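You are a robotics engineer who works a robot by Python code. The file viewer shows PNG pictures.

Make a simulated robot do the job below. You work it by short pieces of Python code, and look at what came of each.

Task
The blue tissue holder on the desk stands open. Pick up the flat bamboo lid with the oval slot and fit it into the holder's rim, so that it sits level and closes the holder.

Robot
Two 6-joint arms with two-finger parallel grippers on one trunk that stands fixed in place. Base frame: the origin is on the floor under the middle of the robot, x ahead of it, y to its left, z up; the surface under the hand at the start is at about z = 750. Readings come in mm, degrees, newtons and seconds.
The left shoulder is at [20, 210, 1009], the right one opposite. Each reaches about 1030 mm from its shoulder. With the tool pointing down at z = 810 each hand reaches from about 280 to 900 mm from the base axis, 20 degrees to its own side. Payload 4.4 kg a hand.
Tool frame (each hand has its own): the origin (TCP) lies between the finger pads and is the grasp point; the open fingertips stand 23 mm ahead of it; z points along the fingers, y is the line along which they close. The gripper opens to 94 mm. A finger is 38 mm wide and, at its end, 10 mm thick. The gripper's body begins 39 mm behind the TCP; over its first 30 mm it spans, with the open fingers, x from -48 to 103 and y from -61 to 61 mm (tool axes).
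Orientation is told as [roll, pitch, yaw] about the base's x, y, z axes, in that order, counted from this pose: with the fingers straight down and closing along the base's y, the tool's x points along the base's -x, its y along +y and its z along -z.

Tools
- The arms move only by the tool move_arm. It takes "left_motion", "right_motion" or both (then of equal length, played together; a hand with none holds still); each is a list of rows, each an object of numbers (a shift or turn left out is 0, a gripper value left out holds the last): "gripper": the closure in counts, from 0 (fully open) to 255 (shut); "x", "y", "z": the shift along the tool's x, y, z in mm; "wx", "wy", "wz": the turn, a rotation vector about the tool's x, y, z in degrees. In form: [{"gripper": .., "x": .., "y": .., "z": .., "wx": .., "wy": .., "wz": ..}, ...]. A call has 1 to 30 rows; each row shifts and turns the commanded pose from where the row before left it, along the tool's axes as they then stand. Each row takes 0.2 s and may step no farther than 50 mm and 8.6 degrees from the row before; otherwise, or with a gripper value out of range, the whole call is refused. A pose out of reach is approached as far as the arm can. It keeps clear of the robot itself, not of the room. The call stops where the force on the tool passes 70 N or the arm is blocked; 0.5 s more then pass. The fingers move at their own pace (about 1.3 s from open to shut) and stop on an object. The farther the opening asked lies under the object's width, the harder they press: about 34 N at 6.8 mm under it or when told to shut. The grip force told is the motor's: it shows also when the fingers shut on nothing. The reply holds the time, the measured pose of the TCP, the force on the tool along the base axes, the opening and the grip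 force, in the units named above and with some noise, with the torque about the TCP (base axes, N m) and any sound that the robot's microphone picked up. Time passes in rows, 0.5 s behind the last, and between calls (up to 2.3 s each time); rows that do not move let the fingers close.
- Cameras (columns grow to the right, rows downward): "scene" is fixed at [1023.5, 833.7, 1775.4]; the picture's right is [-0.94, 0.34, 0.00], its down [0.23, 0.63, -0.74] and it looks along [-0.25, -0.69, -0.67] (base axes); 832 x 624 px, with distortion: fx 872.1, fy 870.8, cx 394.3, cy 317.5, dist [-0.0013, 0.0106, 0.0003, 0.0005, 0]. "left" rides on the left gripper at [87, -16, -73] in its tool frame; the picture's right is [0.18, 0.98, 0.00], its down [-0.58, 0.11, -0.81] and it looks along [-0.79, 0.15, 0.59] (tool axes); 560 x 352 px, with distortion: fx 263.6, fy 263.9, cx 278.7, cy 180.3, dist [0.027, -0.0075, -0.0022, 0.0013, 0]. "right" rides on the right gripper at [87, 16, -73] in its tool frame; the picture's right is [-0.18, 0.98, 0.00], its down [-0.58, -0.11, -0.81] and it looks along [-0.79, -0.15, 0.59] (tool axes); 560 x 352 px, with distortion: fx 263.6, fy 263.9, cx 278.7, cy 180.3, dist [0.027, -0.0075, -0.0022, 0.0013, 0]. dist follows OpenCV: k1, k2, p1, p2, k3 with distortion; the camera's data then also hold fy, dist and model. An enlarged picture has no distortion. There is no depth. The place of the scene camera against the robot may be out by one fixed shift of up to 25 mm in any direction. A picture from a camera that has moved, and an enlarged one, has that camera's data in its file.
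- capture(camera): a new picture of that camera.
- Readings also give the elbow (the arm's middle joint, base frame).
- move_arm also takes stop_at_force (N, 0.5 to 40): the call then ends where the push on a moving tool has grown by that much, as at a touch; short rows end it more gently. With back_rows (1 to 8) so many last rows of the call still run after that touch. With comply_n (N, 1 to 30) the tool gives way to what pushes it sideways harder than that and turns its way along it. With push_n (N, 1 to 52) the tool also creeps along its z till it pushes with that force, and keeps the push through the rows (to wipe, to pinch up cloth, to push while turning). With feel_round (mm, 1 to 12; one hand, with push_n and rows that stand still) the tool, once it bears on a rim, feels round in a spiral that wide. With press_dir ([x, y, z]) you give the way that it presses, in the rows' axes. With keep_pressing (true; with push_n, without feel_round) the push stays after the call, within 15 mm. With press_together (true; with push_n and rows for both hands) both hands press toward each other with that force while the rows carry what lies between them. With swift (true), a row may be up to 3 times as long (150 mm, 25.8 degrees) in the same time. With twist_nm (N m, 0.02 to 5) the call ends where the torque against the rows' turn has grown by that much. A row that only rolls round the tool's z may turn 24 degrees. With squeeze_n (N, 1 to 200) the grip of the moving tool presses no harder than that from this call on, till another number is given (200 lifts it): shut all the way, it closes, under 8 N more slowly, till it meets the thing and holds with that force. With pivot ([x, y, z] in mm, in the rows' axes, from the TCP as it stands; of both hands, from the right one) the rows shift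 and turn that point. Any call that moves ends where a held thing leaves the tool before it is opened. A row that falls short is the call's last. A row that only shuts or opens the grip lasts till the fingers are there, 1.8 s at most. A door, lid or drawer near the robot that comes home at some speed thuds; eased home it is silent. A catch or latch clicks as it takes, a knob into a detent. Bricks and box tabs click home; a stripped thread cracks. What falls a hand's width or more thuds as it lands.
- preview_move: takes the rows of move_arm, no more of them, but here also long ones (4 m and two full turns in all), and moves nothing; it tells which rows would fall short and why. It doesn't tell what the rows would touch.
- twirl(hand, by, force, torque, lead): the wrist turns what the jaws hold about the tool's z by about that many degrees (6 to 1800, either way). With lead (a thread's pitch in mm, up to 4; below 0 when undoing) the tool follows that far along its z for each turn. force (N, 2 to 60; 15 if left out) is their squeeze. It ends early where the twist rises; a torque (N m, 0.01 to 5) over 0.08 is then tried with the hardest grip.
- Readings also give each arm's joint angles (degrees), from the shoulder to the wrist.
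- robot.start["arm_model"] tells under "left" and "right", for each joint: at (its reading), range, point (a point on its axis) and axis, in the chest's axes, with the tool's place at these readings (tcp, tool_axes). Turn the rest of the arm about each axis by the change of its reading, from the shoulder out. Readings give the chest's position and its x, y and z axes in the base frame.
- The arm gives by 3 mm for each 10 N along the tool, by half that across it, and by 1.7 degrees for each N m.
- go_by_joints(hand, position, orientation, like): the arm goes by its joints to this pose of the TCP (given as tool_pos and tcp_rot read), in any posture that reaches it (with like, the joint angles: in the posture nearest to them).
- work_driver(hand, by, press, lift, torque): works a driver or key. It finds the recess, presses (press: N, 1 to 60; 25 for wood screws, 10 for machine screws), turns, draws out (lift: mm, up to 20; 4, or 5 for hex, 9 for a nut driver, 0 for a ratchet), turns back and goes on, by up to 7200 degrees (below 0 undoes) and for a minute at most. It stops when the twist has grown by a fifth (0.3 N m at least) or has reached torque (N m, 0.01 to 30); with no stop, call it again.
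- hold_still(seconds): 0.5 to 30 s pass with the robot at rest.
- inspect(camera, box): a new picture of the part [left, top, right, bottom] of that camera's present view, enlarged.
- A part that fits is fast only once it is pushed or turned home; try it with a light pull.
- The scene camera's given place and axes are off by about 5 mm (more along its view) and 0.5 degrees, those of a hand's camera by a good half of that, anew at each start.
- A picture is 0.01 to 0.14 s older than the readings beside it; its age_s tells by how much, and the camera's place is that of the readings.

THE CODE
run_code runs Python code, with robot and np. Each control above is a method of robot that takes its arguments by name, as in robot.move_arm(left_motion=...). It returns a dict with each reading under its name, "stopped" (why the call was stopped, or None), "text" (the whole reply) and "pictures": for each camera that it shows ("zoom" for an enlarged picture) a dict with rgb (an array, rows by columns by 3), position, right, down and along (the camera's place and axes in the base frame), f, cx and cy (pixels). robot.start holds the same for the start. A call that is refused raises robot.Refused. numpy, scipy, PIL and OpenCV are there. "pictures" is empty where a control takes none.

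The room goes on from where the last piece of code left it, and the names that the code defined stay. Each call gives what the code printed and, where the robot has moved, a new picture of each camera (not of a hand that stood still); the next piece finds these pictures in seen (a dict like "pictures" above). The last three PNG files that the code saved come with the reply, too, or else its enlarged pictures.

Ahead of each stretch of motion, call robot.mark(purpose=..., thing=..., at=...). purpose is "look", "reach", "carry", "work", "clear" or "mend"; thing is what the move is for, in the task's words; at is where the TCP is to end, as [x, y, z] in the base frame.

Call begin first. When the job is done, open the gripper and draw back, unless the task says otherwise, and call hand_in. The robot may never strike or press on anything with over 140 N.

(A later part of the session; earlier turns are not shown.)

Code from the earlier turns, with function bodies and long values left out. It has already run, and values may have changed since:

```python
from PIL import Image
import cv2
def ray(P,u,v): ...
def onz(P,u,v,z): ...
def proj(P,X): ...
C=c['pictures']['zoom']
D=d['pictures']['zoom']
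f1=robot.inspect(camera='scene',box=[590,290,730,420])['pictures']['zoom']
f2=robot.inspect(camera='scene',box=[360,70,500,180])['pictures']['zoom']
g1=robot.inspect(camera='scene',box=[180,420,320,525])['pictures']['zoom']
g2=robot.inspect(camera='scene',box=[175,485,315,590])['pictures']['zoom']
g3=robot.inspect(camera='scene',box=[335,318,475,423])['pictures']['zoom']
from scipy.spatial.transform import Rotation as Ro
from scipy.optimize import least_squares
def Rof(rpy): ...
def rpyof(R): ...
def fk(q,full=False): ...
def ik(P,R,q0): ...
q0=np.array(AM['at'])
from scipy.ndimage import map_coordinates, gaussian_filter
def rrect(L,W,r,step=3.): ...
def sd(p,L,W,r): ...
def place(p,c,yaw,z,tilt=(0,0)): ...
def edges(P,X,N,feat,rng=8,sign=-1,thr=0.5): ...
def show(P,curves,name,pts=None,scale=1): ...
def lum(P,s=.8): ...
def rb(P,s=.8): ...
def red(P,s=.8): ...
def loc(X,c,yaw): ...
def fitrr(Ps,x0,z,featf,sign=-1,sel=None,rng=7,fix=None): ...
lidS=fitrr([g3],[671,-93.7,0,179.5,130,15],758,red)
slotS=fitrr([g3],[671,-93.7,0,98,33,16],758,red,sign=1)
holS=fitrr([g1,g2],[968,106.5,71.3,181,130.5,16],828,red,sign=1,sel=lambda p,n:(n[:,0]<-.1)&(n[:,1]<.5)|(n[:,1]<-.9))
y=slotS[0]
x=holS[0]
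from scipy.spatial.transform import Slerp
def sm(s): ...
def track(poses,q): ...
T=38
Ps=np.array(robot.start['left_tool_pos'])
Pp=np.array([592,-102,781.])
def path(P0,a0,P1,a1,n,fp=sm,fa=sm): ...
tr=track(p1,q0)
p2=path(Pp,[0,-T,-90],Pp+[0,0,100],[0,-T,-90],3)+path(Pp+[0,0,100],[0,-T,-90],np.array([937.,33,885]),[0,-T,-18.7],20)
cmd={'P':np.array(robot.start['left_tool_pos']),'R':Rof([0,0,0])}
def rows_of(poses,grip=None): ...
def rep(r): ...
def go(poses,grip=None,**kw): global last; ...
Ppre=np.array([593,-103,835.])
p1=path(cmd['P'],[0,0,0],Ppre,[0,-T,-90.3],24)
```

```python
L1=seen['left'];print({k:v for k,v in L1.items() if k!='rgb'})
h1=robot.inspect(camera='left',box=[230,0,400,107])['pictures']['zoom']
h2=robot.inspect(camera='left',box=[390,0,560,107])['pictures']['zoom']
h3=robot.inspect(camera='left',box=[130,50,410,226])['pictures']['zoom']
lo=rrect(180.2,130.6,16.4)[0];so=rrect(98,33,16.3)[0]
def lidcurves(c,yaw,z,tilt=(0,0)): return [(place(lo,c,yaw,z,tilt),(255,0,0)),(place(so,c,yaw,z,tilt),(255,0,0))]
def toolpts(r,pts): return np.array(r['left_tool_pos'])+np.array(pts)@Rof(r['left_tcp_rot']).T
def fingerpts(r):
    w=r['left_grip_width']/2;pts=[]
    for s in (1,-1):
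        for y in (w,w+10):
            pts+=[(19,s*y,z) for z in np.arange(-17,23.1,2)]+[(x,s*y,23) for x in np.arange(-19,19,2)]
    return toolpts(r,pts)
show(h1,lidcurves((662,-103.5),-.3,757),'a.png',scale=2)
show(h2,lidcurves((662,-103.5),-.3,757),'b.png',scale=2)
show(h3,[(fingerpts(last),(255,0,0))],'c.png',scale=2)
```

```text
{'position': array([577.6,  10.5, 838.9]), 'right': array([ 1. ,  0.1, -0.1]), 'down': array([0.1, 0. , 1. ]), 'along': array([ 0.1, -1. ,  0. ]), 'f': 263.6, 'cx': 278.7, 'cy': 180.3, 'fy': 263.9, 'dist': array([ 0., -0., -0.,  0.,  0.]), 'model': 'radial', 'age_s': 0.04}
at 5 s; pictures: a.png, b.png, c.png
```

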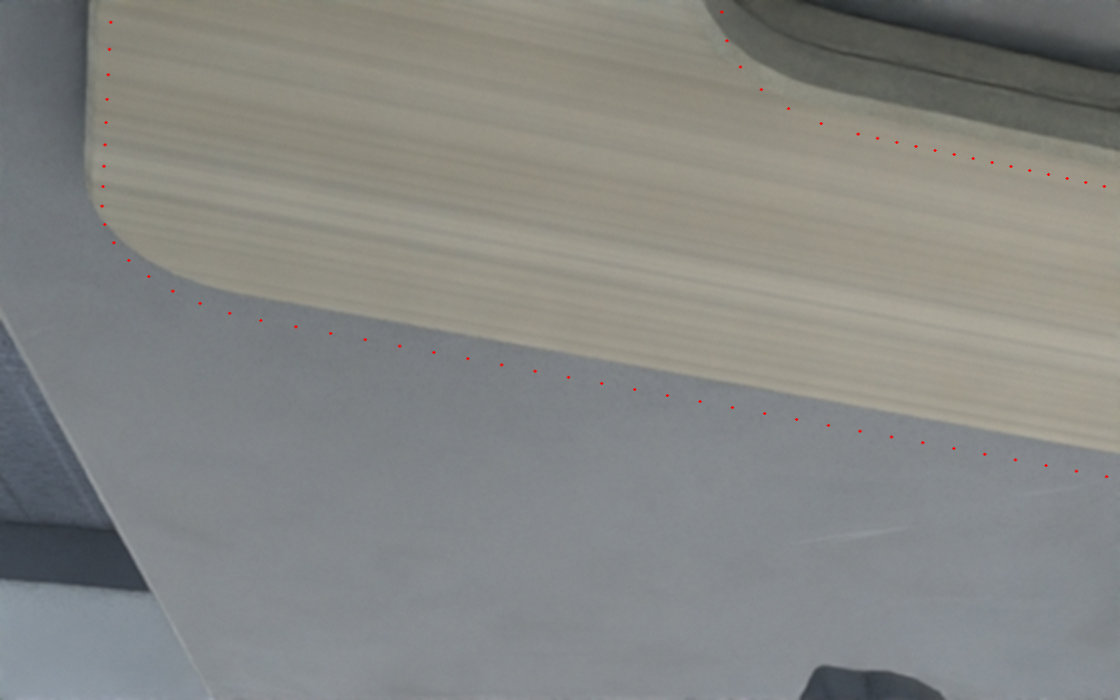

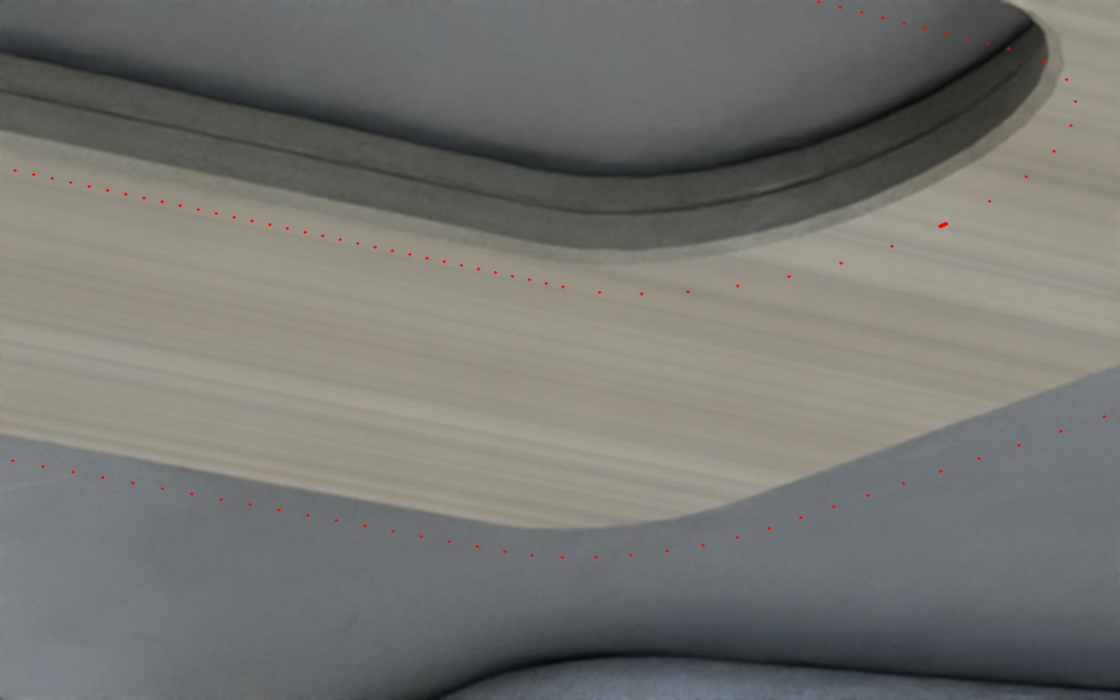

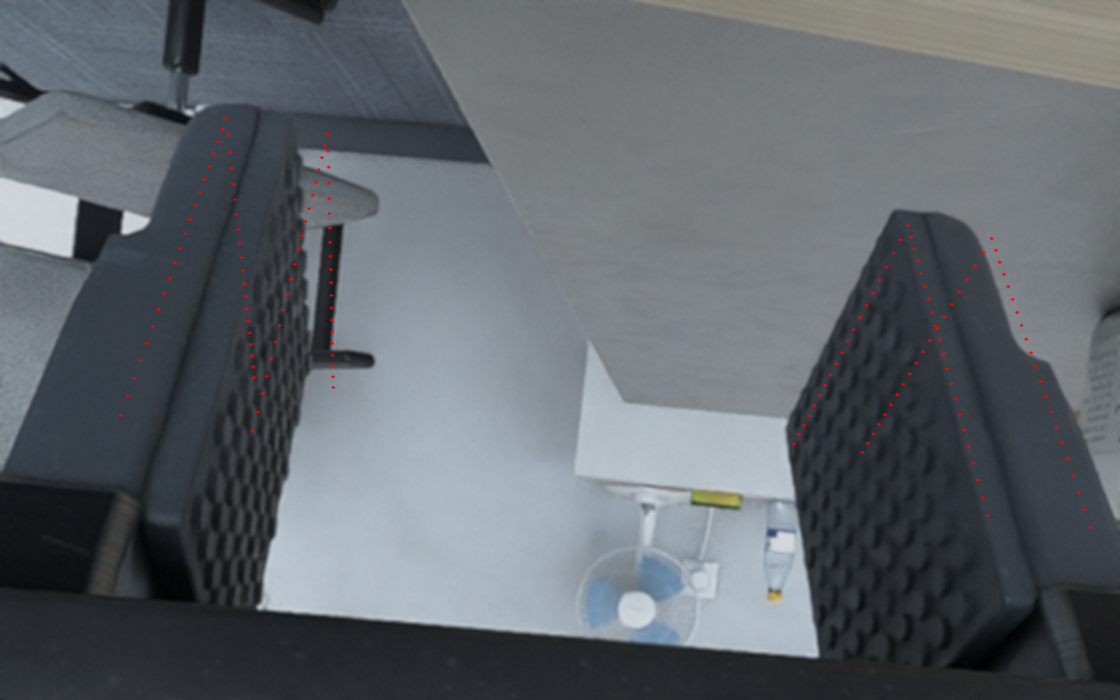

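```python
def corr(P,c):
    M=np.array([P['right'],P['down'],P['along']]).T
    U,_,Vt=np.linalg.svd(M);M=U@Vt
    M2=M@Ro.from_rotvec(np.radians(c[3:6])).as_matrix()
    Q=dict(P);Q['position']=np.array(P['position'])+M@c[:3];Q['right'],Q['down'],Q['along']=M2.T;return Q
def pdist(uv,poly,closed=True):
    a=poly;b=np.roll(poly,-1,0)
    if not closed: a,b=a[:-1],b[:-1]
    d=b-a;n2=(d*d).sum(1)+1e-9;w=uv[:,None]-a[None]
    t=np.clip((w*d).sum(2)/n2,0,1);e=w-t[...,None]*d;D=np.linalg.norm(e,axis=2);i=D.argmin(1);k=np.arange(len(uv))
    return D[k,i]*np.sign(d[i,0]*w[k,i,1]-d[i,1]*w[k,i,0])
def grab(P,dims,c,yaw,z,feat,sign,sel=None,rng=10,tilt=(0,0),thr=.5):
    p,n=rrect(*dims);X=place(p,c,yaw,z,tilt);N=place(n,(0,0),yaw,0,tilt)
    uv,ok,_=edges(P,X,N,feat,rng,sign,thr)
    if sel is not None: ok&=sel(p,n)
    return uv[ok]
LD=(180.2,130.6,16.4);SD=(98,33,16.3)
obs=[] # (cam,P,kind,uv)
obs.append(('scene',g3,'top',grab(g3,LD,(671.4,-93.3),-.3,758,red(g3),-1,rng=4)))
obs.append(('scene',g3,'slot',grab(g3,SD,(671.4,-93.3),-.3,758,red(g3),1,rng=4)))
for P in (h1,h2):
    obs.append(('left',P,'top',grab(P,LD,(660.3,-103.5),-.3,754.5,rb(P,1.5),-1,rng=12,thr=.4,sel=lambda p,n:n[:,1]<-.3)))
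    obs.append(('left',P,'slot',grab(P,SD,(660.3,-103.5),-.3,754,red(P,1.2),1,rng=12)))
obs.append(('left',h1,'side',grab(h1,LD,(660.3,-103.5),-.3,754.5,red(h1),-1,rng=12,sel=lambda p,n:n[:,0]<-.99)))
obs.append(('right',C,'top',grab(C,LD,(661.5,-101.5),-.3,758,red(C),-1,rng=12)))
obs.append(('left',D,'top',grab(D,LD,(662.5,-106.5),-.3,758,rb(D,1.5),-1,rng=12,thr=.3,sel=lambda p,n:n[:,0]>.7)))
obs.append(('left',D,'slot',grab(D,SD,(662.5,-106.5),-.3,758,red(D),1,rng=12)))
print([(o[0],o[2],len(o[3])) for o in obs])
rpre=last
def fline(r,a,b,n=2): return toolpts(r,np.linspace(a,b,n))
w=rpre['left_grip_width']/2
fobs=[(h3,fline(rpre,(19,-w,-25),(19,-w,30)),np.array([(286,150),(238,325),(186,510)])/2),
      (h3,fline(rpre,(19,w,-25),(19,w,30)),np.array([(899,230),(948,410),(1002,600)])/2),
      (h3,fline(rpre,(25,w,23),(-25,w,23)),np.array([(885,226),(840,318),(795,410)])/2),
      (h3,fline(rpre,(-19,w,-25),(-19,w,30)),np.array([(790,460),(805,560),(819,650)])/2),
      (h3,fline(rpre,(-19,-w,-25),(-19,-w,30)),np.array([(303,400),(283,500),(262,600)])/2)]
tl=np.array(robot.start['left_tool_pos']);tr_=np.array(robot.start['right_tool_pos'])
sobs=[(f1,np.array([tl+[19,56,-23],tl+[-19,56,-23]]),np.array([(355,595),(499,553)])),(f2,np.array([tr_+[19,56,-23],tr_+[-19,56,-23]]),np.array([(337,592),(485,565)]))]
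def lidpoly(kind,v):
    x,y,z,yaw,L,W,sl,sw=v
    if kind=='top': return place(rrect(L-1,W-1,15.9)[0],(x,y),yaw,z)
    if kind=='side': return place(rrect(L,W,16.4)[0],(x,y),yaw,z-.7)
    return place(rrect(sl,sw,sw/2-.1)[0],(x,y),yaw,z-.4)
def resid(x):
    cs={'scene':x[0:6],'left':x[6:12],'right':x[12:18]};v=x[18:26];out=[]
    for cam,P,kind,uv in obs:
        Q=corr(P,cs[cam]);X=lidpoly(kind,v);keep=(X-Q['position'])@Q['along']>20
        d=pdist(uv,proj(Q,X[keep]));dist=np.linalg.norm(v[:3]-Q['position'])
        out.append(d/P['f']*dist/.35*np.sqrt(8/len(uv)))
    for P,X,uv in fobs: out.append(pdist(uv,proj(corr(P,cs['left']),X),False)/P['f']*110/.6)
    for P,X,uv in sobs: out.append((proj(corr(P,cs['scene']),X)-uv).ravel()/P['f']*1100/1.2)
    out+=[x[0:3]/14,x[3:6]/.4,x[6:9]/2.5,x[9:12]/.3,x[12:15]/2.5,x[15:18]/.3]
    return np.concatenate(out)
x0=np.r_[np.zeros(18),662,-103,757,-.3,181,131,98,33]
x0[:3]=np.array([g3['right'],g3['down'],g3['along']])@[-9,-10,0];x0[6:8]=2
s=least_squares(resid,x0,loss='soft_l1');xb=s.x
np.set_printoptions(precision=2)
print(xb[:6],xb[6:12],xb[12:18],xb[18:],s.cost,sep='\n');print(np.sqrt(np.diag(np.linalg.inv(s.jac.T@s.jac)))[18:])
cs={'scene':xb[0:6],'left':xb[6:12],'right':xb[12:18]};v=xb[18:]
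show(corr(h1,cs['left']),[(lidpoly('top',v),(255,0,0)),(lidpoly('slot',v),(255,0,0)),(lidpoly('slot',v)-[0,0,5.6],(0,255,0))],'a.png',scale=2)
show(corr(h2,cs['left']),[(lidpoly('top',v),(255,0,0)),(lidpoly('slot',v),(255,0,0)),(lidpoly('slot',v)-[0,0,5.6],(0,255,0))],'b.png',scale=2)
show(corr(h3,cs['left']),[(fingerpts(rpre),(255,0,0))],'c.png',scale=2)
```

```text
[('scene', 'top', 171), ('scene', 'slot', 172), ('left', 'top', 33), ('left', 'slot', 19), ('left', 'top', 23), ('left', 'slot', 74), ('left', 'side', 8), ('right', 'top', 65), ('left', 'top', 33), ('left', 'slot', 71)]
[  9.42 -16.42  14.26  -0.36  -0.26  -0.1 ]
[ 2.31  0.49  3.34  0.24 -0.1   0.2 ]
[-3.24  0.28  0.17 -0.04 -0.38 -0.09]
[ 663.03 -107.24  753.74   -0.12  180.95  131.39   98.3    33.03]
13.48826909647832
[0.31 0.81 0.62 0.17 0.53 0.43 0.45 0.31]
at 5 s; pictures: a.png, b.png, c.png
```

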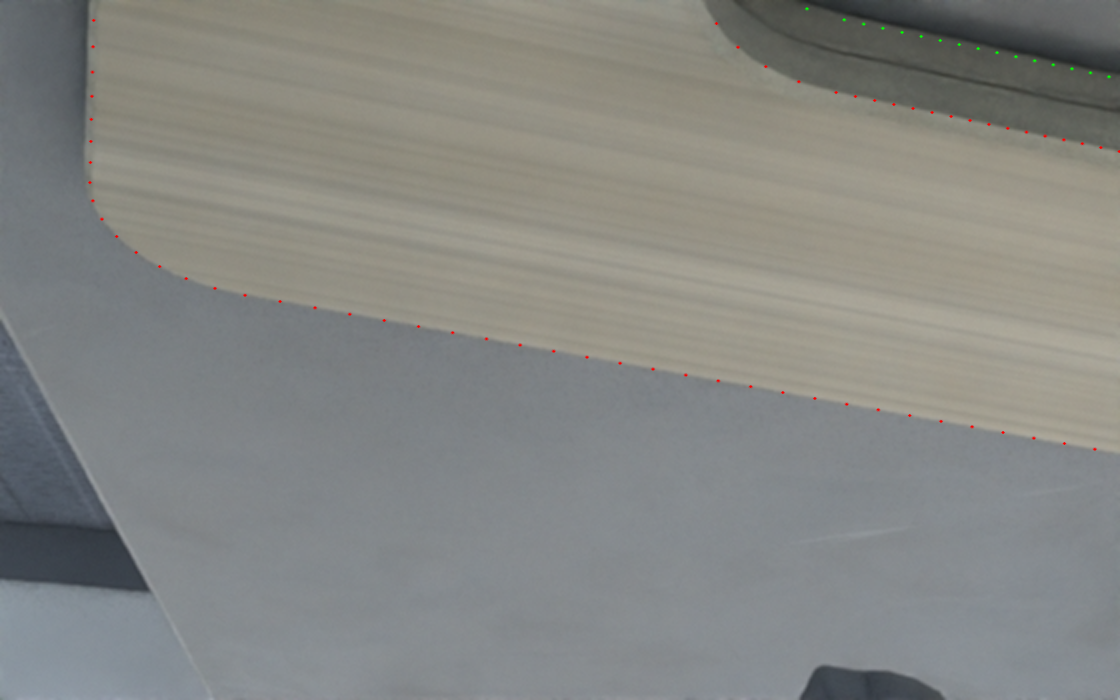

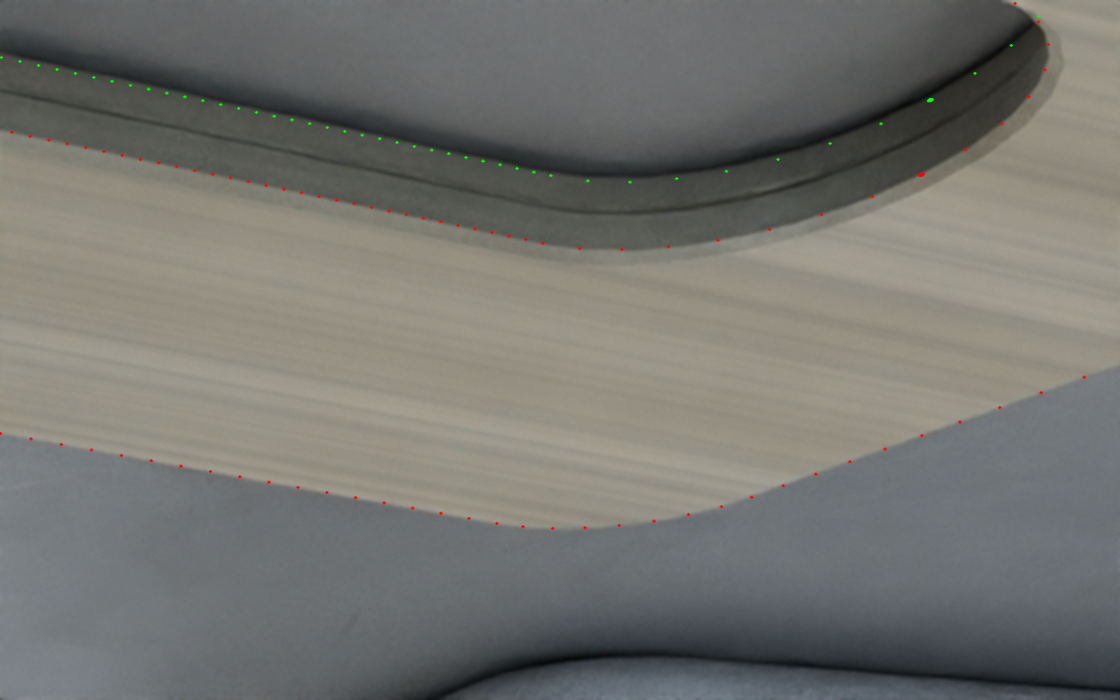

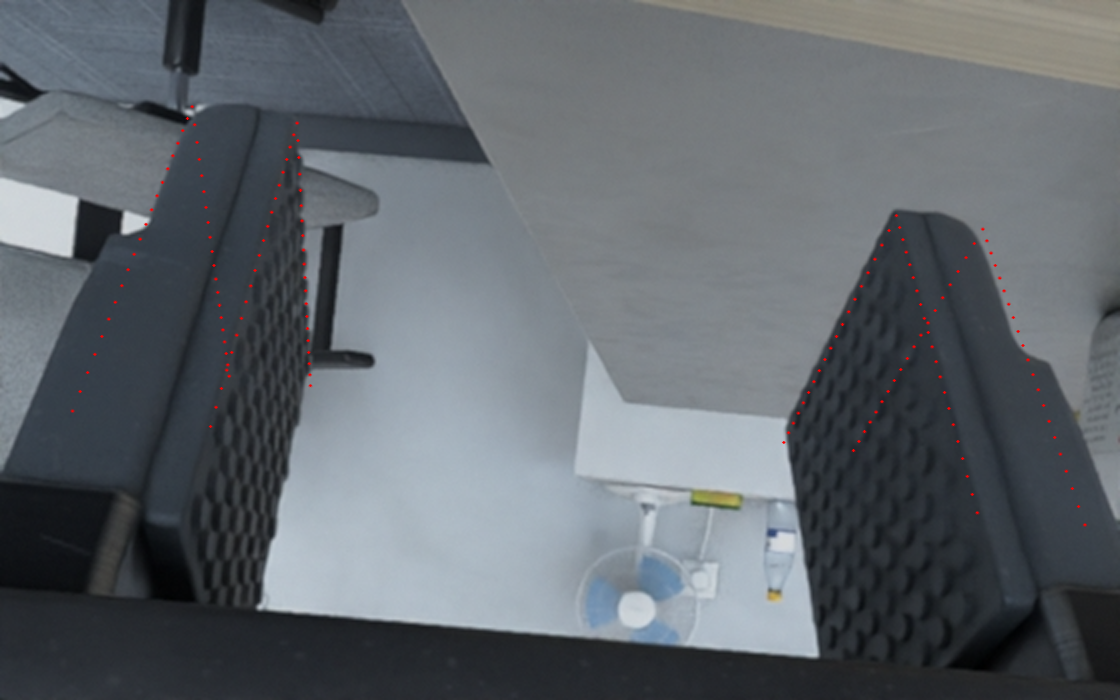

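```python
def line(P1,rpy1=None,n=5,f=sm):
    P0,R0_=cmd['P'],cmd['R'];R1=R0_ if rpy1 is None else Rof(rpy1)
    sl=Slerp([0,1],Ro.from_matrix([R0_,R1]))
    return [(P0+(np.array(P1,float)-P0)*f(s),sl(f(s)).as_matrix()) for s in np.linspace(0,1,n+1)[1:]]
robot.mark(purpose='reach',thing='bamboo lid',at=[593.3,-107,777])
r=go(line([593.3,-107,787],[0,-T,-90.2],5));r2=r
k1=robot.inspect(camera='left',box=[140,20,420,196])['pictures']['zoom']
k2=robot.inspect(camera='left',box=[300,20,560,183])['pictures']['zoom']
show(corr(k1,cs['left']),[(lidpoly('top',v),(255,0,0)),(lidpoly('slot',v),(255,0,0)),(fingerpts(r),(0,255,0))],'a.png',scale=2)
show(corr(k2,cs['left']),[(lidpoly('top',v),(255,0,0)),(lidpoly('slot',v),(255,0,0)),(fingerpts(r),(0,255,0))],'b.png',scale=2)
```

```text
stopped None
  time 6.5
  left_tool_pos [591.3, -105.7, 786.7]
  left_tcp_rot [-0.1, -37.9, -90.0]
  left_wrist_force [0.4, 0.1, -0.1]
  left_wrist_torque [0.04, 0.01, -0.01]
  left_grip_width 63.0
  left_grip_force 0.1
  left_joint angles [-21.4, 61.8, 0.0, 91.3, 40.7, 26.0, -105.3]
["left joints allow a turn about the tool's z of: [60.0, -280.0]"]
at 7 s; pictures: scene, left, a.png, b.png
```

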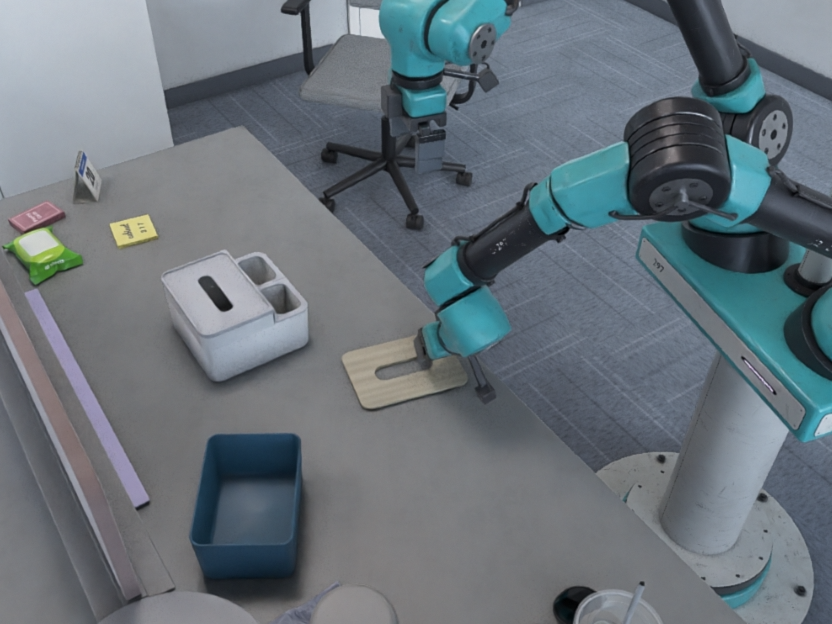

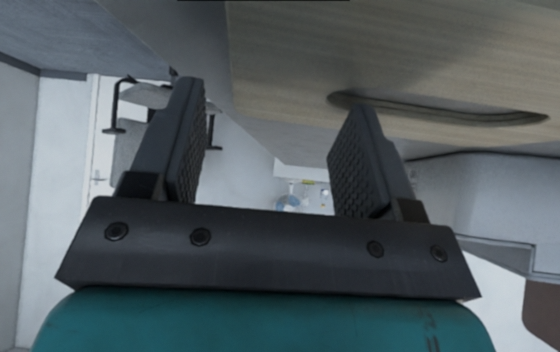

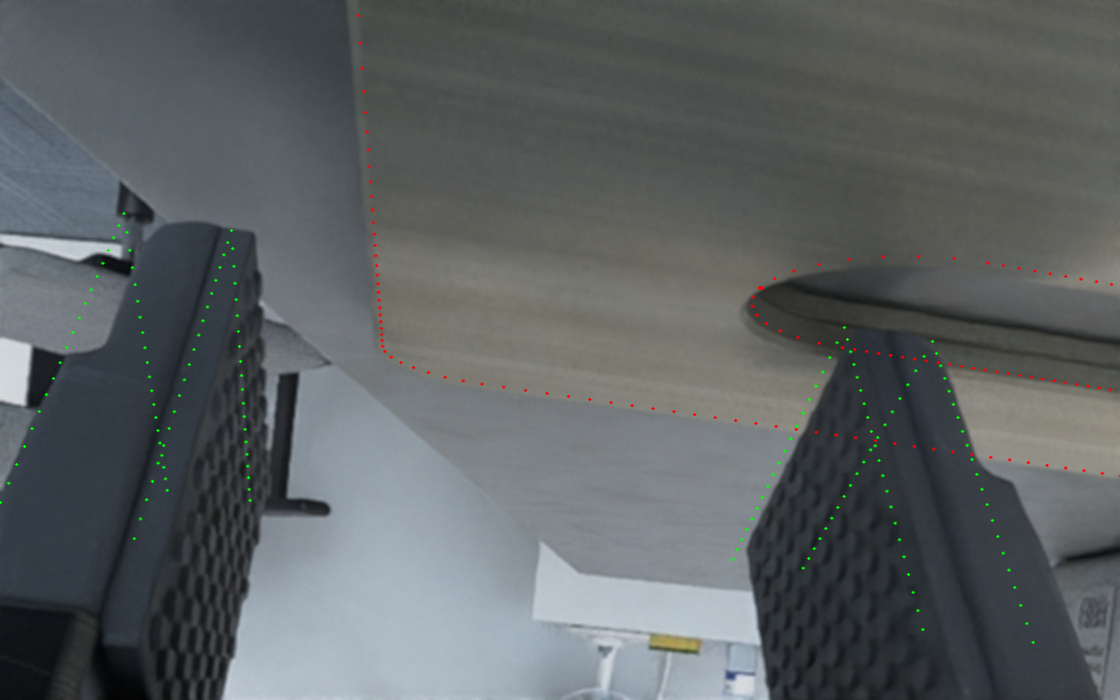

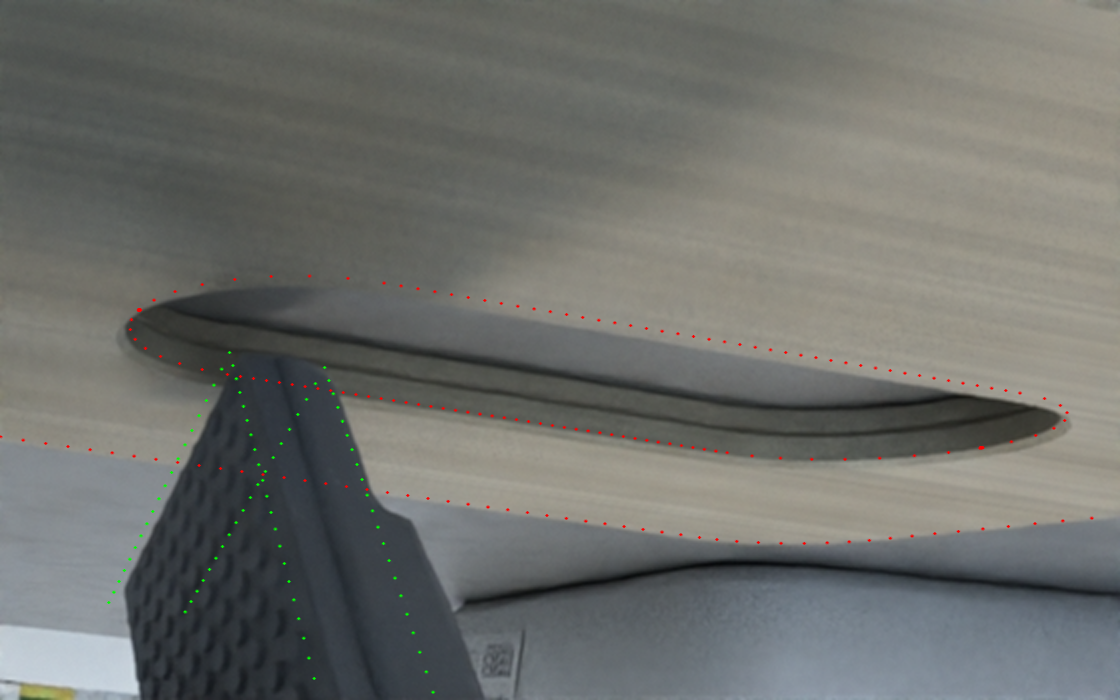

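```python
def tcp_from_cam(P):
    M=np.array([P['right'],P['down'],P['along']]).T
    a=np.array([-0.7919,0.1491,0.5921]);rt=np.array([0.185,0.9827,0]);Mt=np.array([rt,np.cross(a,rt),a]).T
    R=M@np.linalg.inv(Mt);U,_,Vt=np.linalg.svd(R);R=U@Vt
    return np.array(P['position'])-R@[87,-16,-73],rpyof(R)
print(tcp_from_cam(k1),tcp_from_cam(k2),tcp_from_cam(seen['left']),tcp_from_cam(h1),tcp_from_cam(h3))
r=go(line([593.3,-107,780],None,2,f=lambda s:s)+[(np.array([593.3,-107,z]),cmd['R']) for z in np.arange(779,772.9,-1)],stop_at_force=3)
print(tcp_from_cam(r['pictures']['left']))
k3=robot.inspect(camera='left',box=[140,20,420,196])['pictures']['zoom']
```

```text
(array([ 593.1 , -107.82,  786.6 ]), array([ -0.08, -37.84, -90.05])) (array([ 593.1 , -107.82,  786.6 ]), array([ -0.08, -37.84, -90.05])) (array([ 593.1 , -107.82,  786.6 ]), array([ -0.08, -37.84, -90.05])) (array([ 593.34, -103.03,  834.7 ]), array([  0.09, -37.87, -90.19])) (array([ 593.34, -103.03,  834.7 ]), array([  0.09, -37.87, -90.19]))
stopped stopped in row 5 (left hand): the force on the tool changed by as much as was asked; the commanded pose now lies on the row's line, as far along as the tool got
  time 8.1
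  left_tool_pos [592.9, -106.7, 780.1]
  left_tcp_rot [0.0, -37.9, -90.0]
  left_wrist_force [-0.8, -0.5, -0.3]
  left_wrist_torque [0.0, 0.02, 0.02]
  left_grip_width 63.0
  left_grip_force 0.0
  left_joint angles [-21.1, 62.6, 0.0, 91.0, 41.2, 25.7, -106.3]
["left joints allow a turn about the tool's z of: [60.0, -280.0]", "stopped in row 5 (left hand): the force on the tool changed by as much as was asked; the commanded pose now lies on the row's line, as far along as the tool got"]
Traceback (most recent call last):
  File "code11", line 9, in <module>
    print(tcp_from_cam(r['pictures']['left']))
                       ~~~~~~~~~~~~~^^^^^^^^
KeyError: 'left'
at 8 s; pictures: scene, left
```

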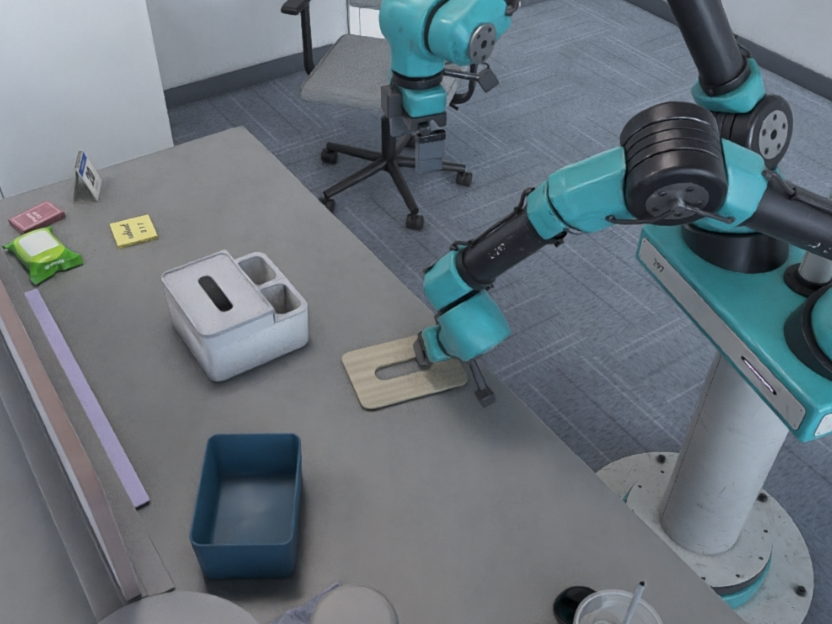

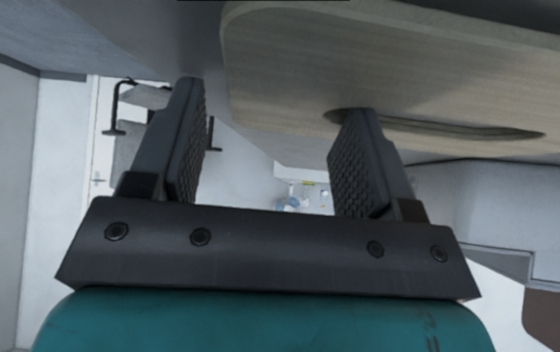

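```python
k3=robot.inspect(camera='left',box=[140,20,420,196])['pictures']['zoom']
k4=robot.inspect(camera='left',box=[305,80,415,149])['pictures']['zoom']
print(tcp_from_cam(k3),tcp_from_cam(seen['left']))
def rc(P,w):
    t,a=tcp_from_cam(P);return {'left_tool_pos':t,'left_tcp_rot':a,'left_grip_width':w}
cur=[(lidpoly('top',v),(255,0,0)),(lidpoly('slot',v),(255,0,0)),(fingerpts(rc(k3,63)),(0,255,0))]
show(corr(k3,cs['left']),cur,'a.png',scale=2)
show(corr(k4,cs['left']),cur,'b.png',scale=2)
k5=robot.inspect(camera='scene',box=[400,320,520,410])['pictures']['zoom']
Image.fromarray(k5['rgb']).save('c.png')
```

```text
(array([ 593.61, -107.84,  779.93]), array([ -0.03, -38.  , -90.13])) (array([ 593.61, -107.84,  779.93]), array([ -0.03, -38.  , -90.13]))
at 8 s; pictures: a.png, b.png, c.png
```

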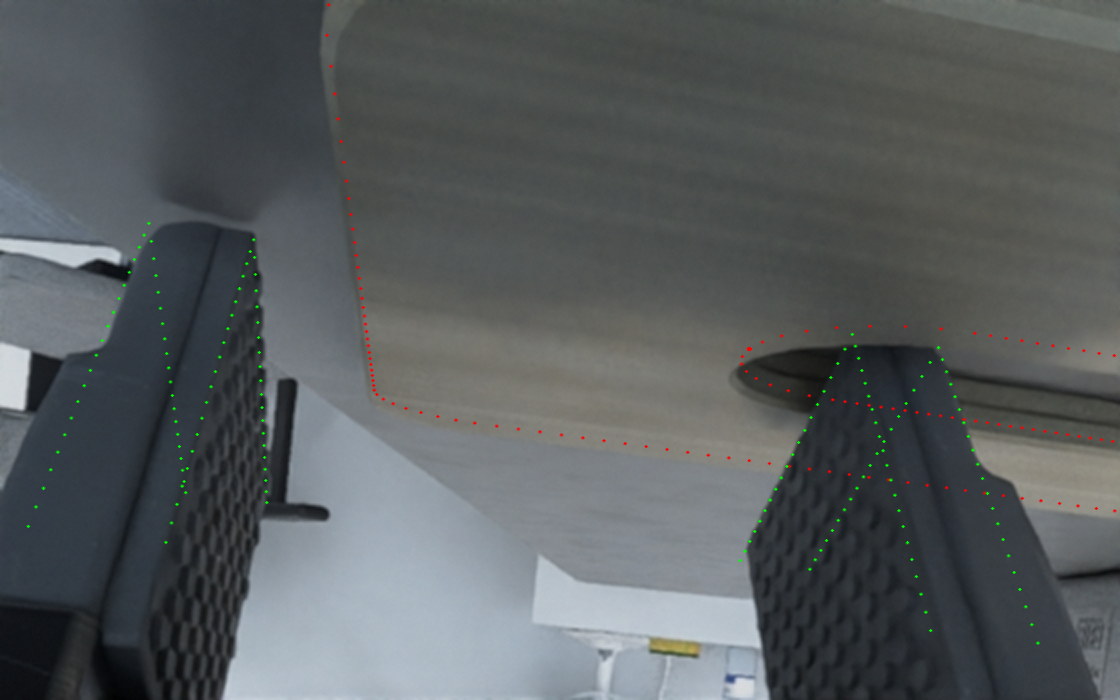

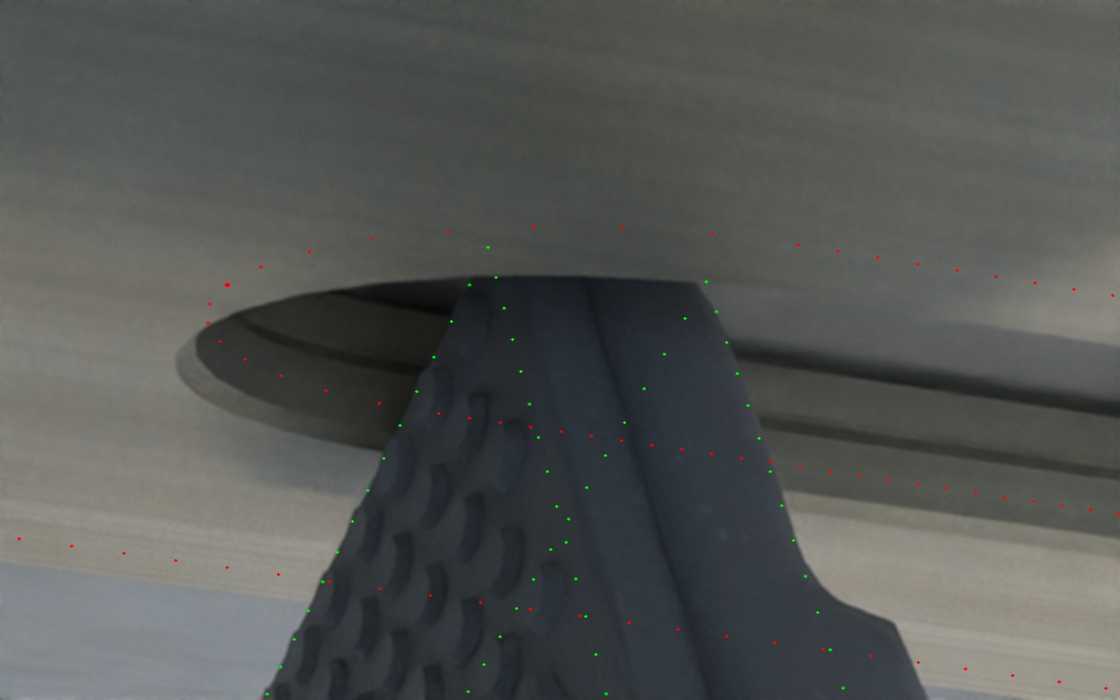

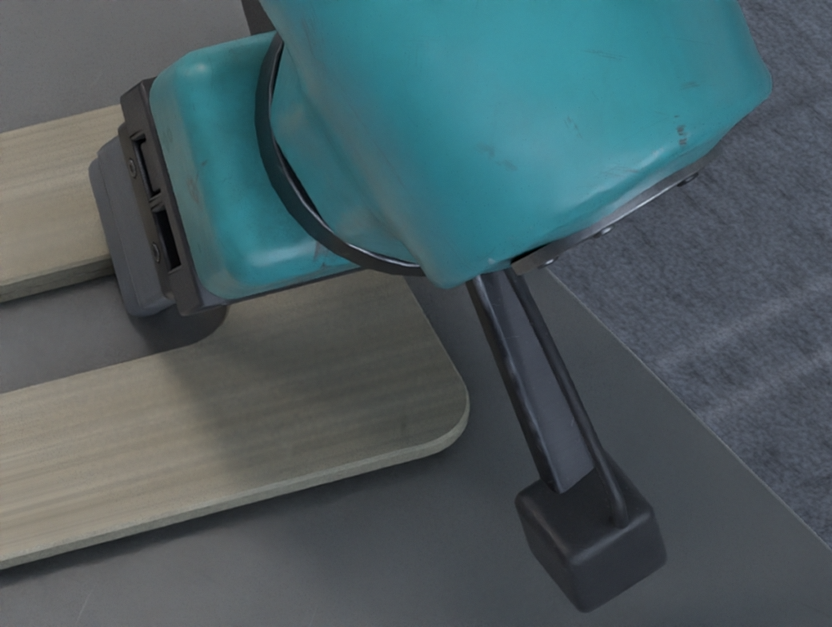

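```python
k6=robot.inspect(camera='left',box=[300,0,560,163])['pictures']['zoom']
k7=robot.inspect(camera='left',box=[450,95,560,164])['pictures']['zoom']
Image.fromarray(cv2.resize(k6['rgb'],None,fx=2,fy=2,interpolation=cv2.INTER_CUBIC)).save('a.png')
Image.fromarray(cv2.resize(k7['rgb'],None,fx=2,fy=2,interpolation=cv2.INTER_CUBIC)).save('b.png')
# slot ends: tangent rays
def az(P,u,vv): 
    Q=corr(P,cs['left']);d=ray(Q,u,vv);return Q['position'],d
for z in (754.3,):
  for nm,P,uv in (('near end',k4,(196/2,347/2)),):
    o,d=az(P,*uv);print(nm,o,d)
show(corr(k7,cs['left']),[(lidpoly('slot',v)+[0,0,1.2],(255,0,0)),(lidpoly('top',v)+[0,0,1.2],(255,0,0))],'b.png',scale=2)
show(corr(k4,cs['left']),[(lidpoly('slot',v)+[0,0,1.2],(255,0,0)),(lidpoly('top',v)+[0,0,1.2],(255,0,0))],'c.png',scale=2)
show(corr(k6,cs['left']),[(lidpoly('slot',v)+[0,0,1.2],(255,0,0)),(lidpoly('top',v)+[0,0,1.2],(255,0,0))],'a.png',scale=2)
```

```text
near end [580.71   2.75 784.19] [ 0.27 -0.93 -0.24]
at 8 s; pictures: b.png, c.png, a.png
```

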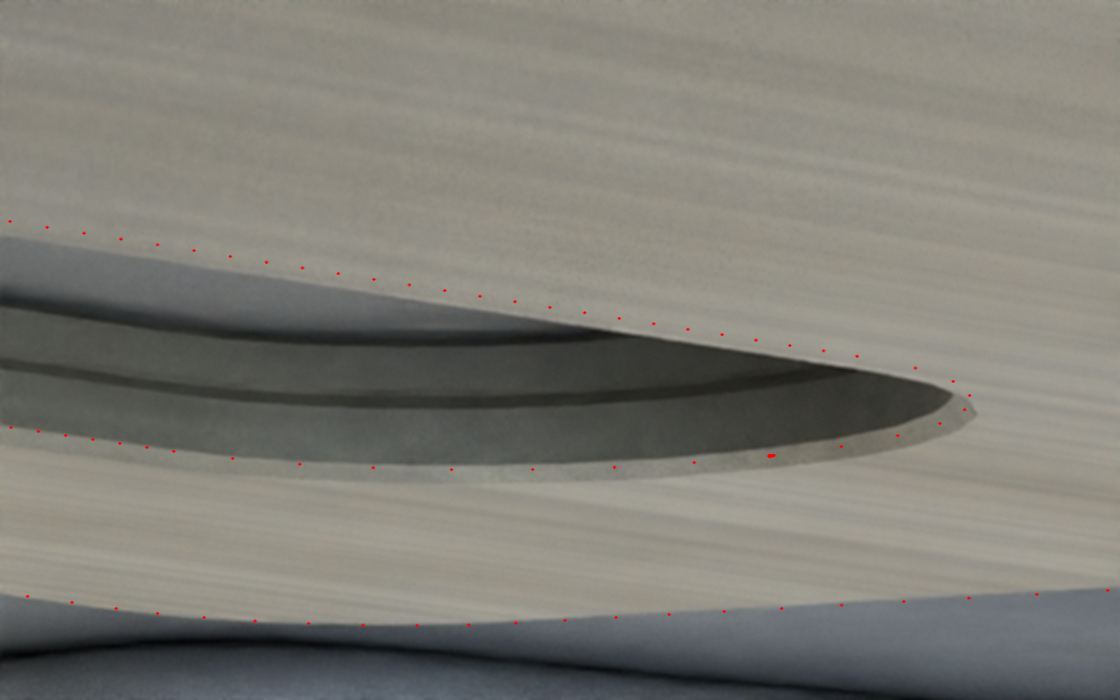

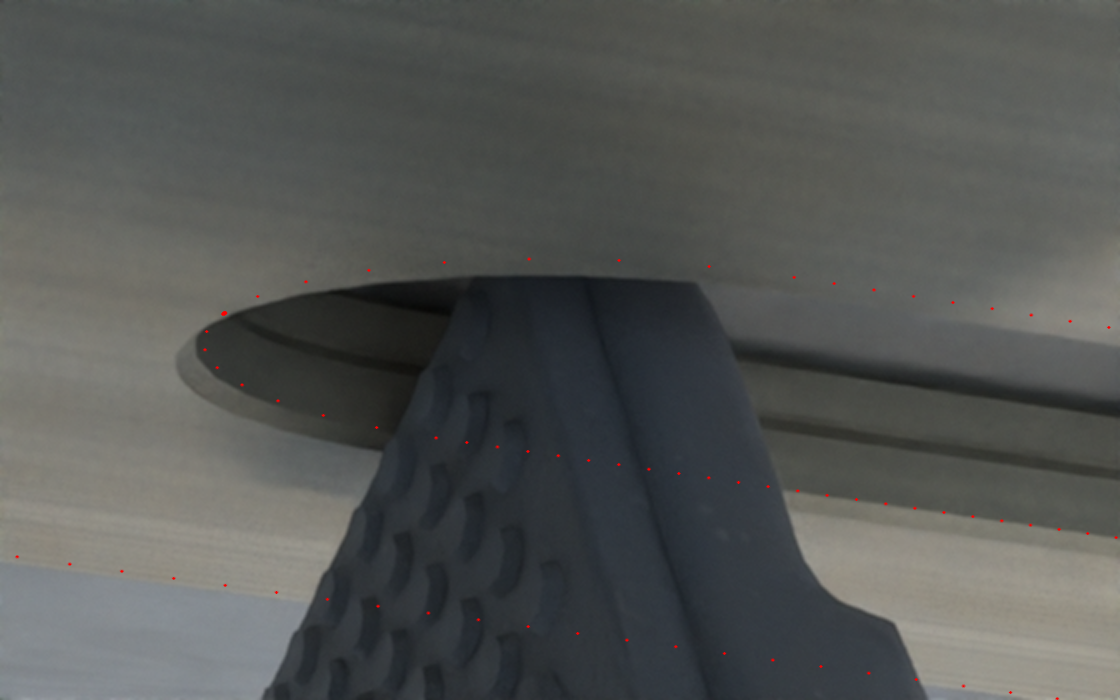

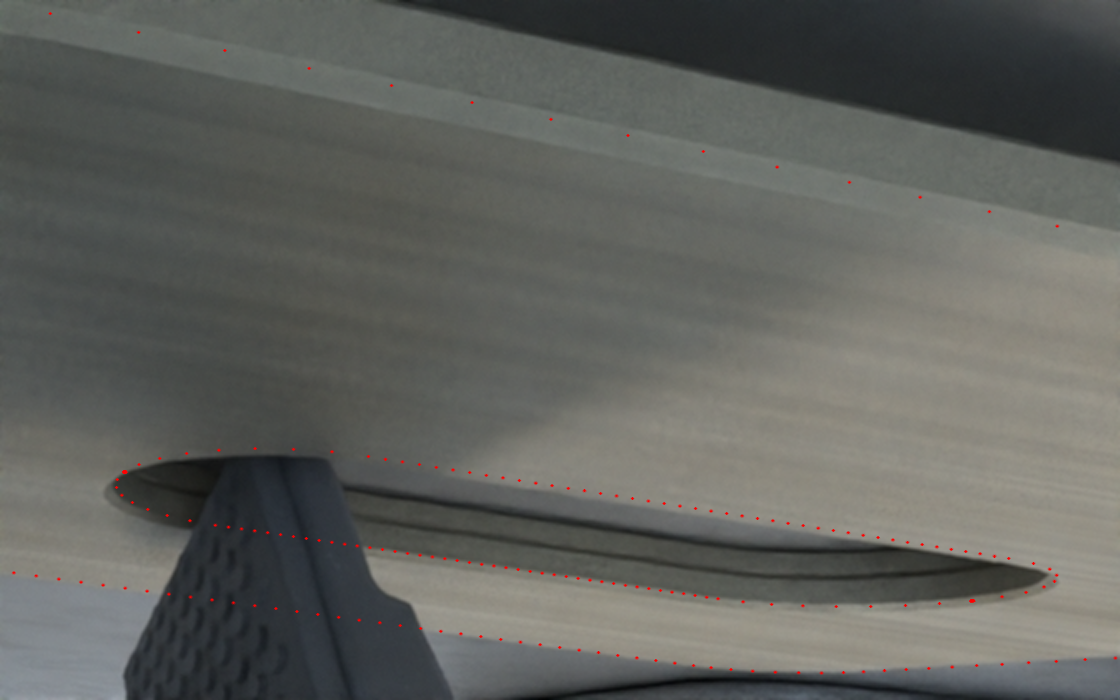

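```python
cmd['P']=np.array([593.3,-107,780.]);cmd['R']=Rof([0,-T,-90.2])
Pg=np.array([593.3,-106.4,779.3])
r=go([(Pg,cmd['R'])]*5,grip=[120,160,255,255,255])
k8=robot.inspect(camera='left',box=[170,40,390,178])['pictures']['zoom']
k9=robot.inspect(camera='left',box=[300,0,560,163])['pictures']['zoom']
print(tcp_from_cam(k8))
cur=[(lidpoly('slot',v)+[0,0,1.2],(255,0,0)),(lidpoly('top',v)+[0,0,1.2],(255,0,0))]
show(corr(k8,cs['left']),cur,'a.png',scale=2);show(corr(k9,cs['left']),cur,'b.png',scale=2)
```

```text
stopped None
  time 9.7
  left_tool_pos [592.6, -106.2, 780.1]
  left_tcp_rot [0.0, -37.9, -90.1]
  left_wrist_force [-0.2, 0.5, 3.9]
  left_wrist_torque [0.09, 0.11, -0.02]
  left_grip_width 40.1
  left_grip_force 33.4
  left_joint angles [-21.0, 62.5, 0.0, 91.0, 41.4, 25.7, -106.5]
["left joints allow a turn about the tool's z of: [60.0, -280.0]"]
(array([ 593.37, -107.35,  779.97]), array([  0.01, -38.07, -90.17]))
at 10 s; pictures: scene, left, a.png, b.png
```

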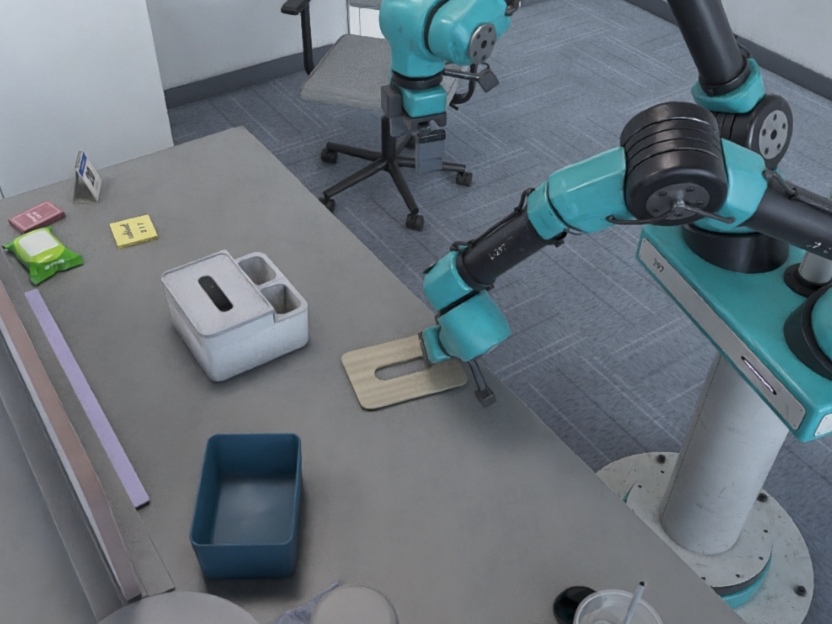

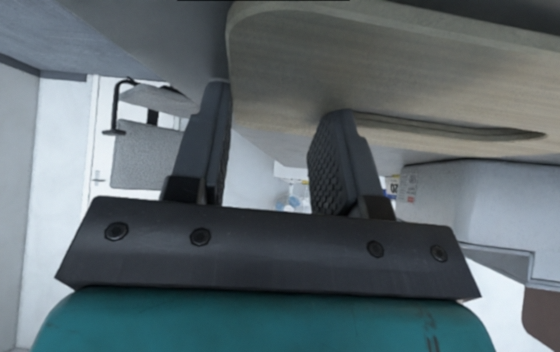

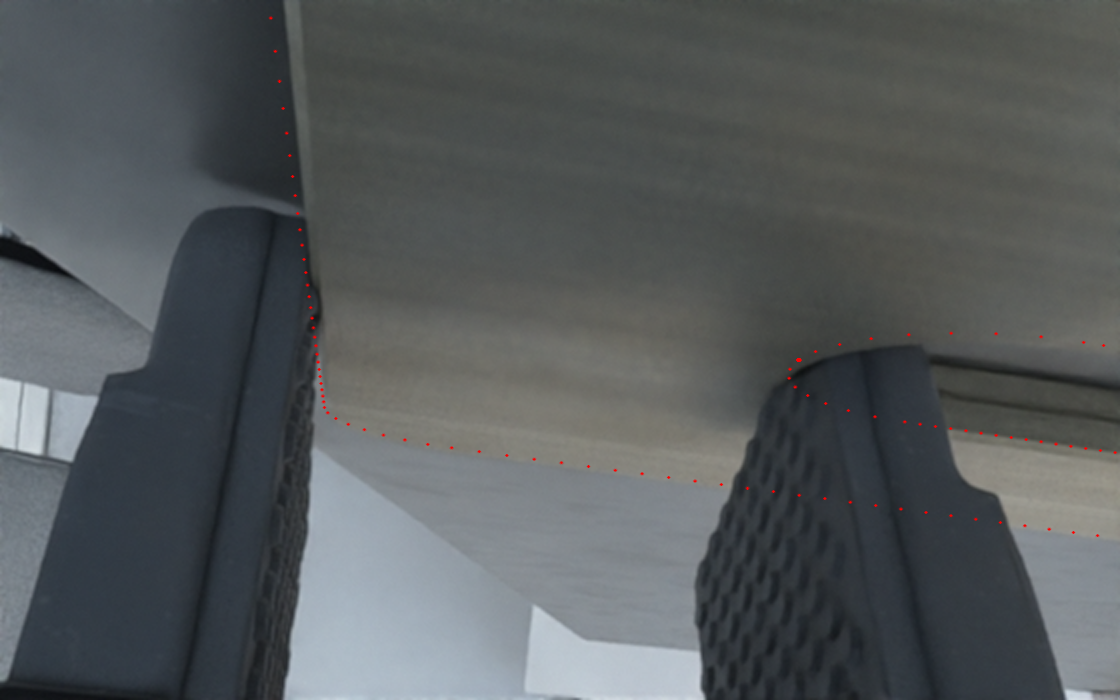

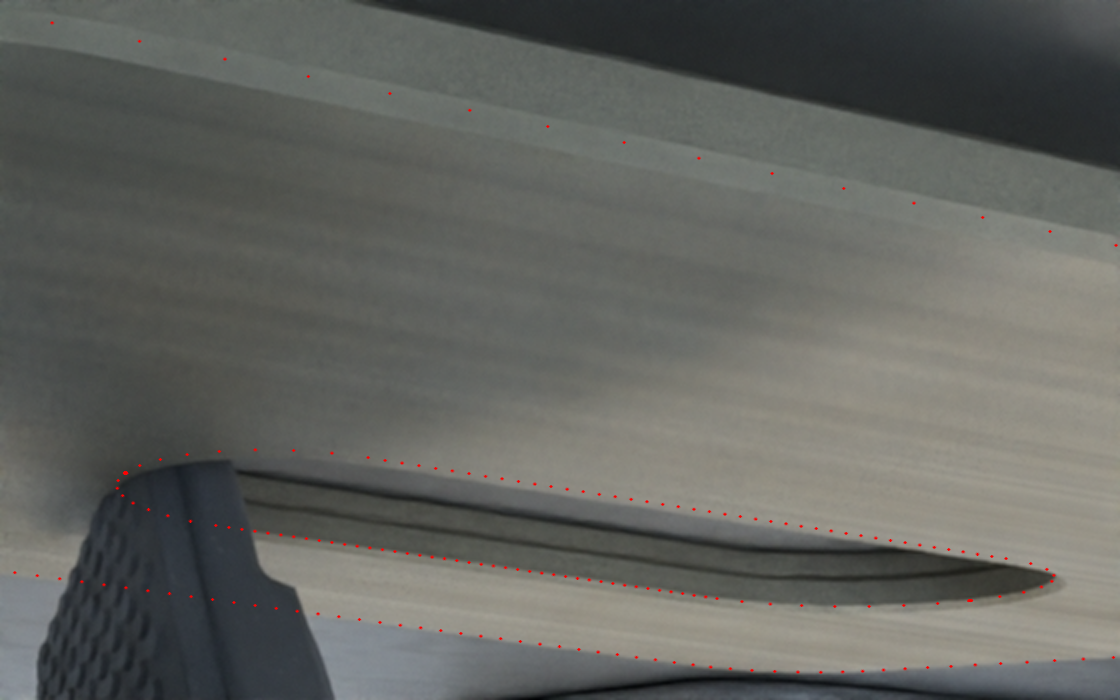

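```python
robot.mark(purpose='carry',thing='bamboo lid',at=[936,28,862])
r=go(line([593.3,-106.4,800],None,5))
m1=robot.inspect(camera='left',box=[170,40,390,178])['pictures']['zoom']
m2=robot.inspect(camera='left',box=[300,0,560,163])['pictures']['zoom']
dz=tcp_from_cam(m1)[0]-tcp_from_cam(k8)[0];print(tcp_from_cam(m1),dz)
cur=[(lidpoly('slot',v)+[0,0,1.2]+dz,(255,0,0)),(lidpoly('top',v)+[0,0,1.2]+dz,(255,0,0))]
show(corr(m1,cs['left']),cur,'a.png',scale=2);show(corr(m2,cs['left']),cur,'b.png',scale=2)
```

```text
stopped None
  time 11.1
  left_tool_pos [592.7, -107.2, 799.9]
  left_tcp_rot [-0.1, -38.0, -90.1]
  left_wrist_force [0.1, -0.7, -0.7]
  left_wrist_torque [0.02, 0.1, -0.04]
  left_grip_width 40.1
  left_grip_force 33.8
  left_joint angles [-21.8, 60.6, 0.0, 91.8, 39.9, 26.5, -104.0]
["left joints allow a turn about the tool's z of: [60.0, -270.0]"]
(array([ 593.3 , -106.63,  799.8 ]), array([ -0.06, -38.04, -90.06])) [-0.06  0.72 19.83]
at 11 s; pictures: scene, left, a.png, b.png
```

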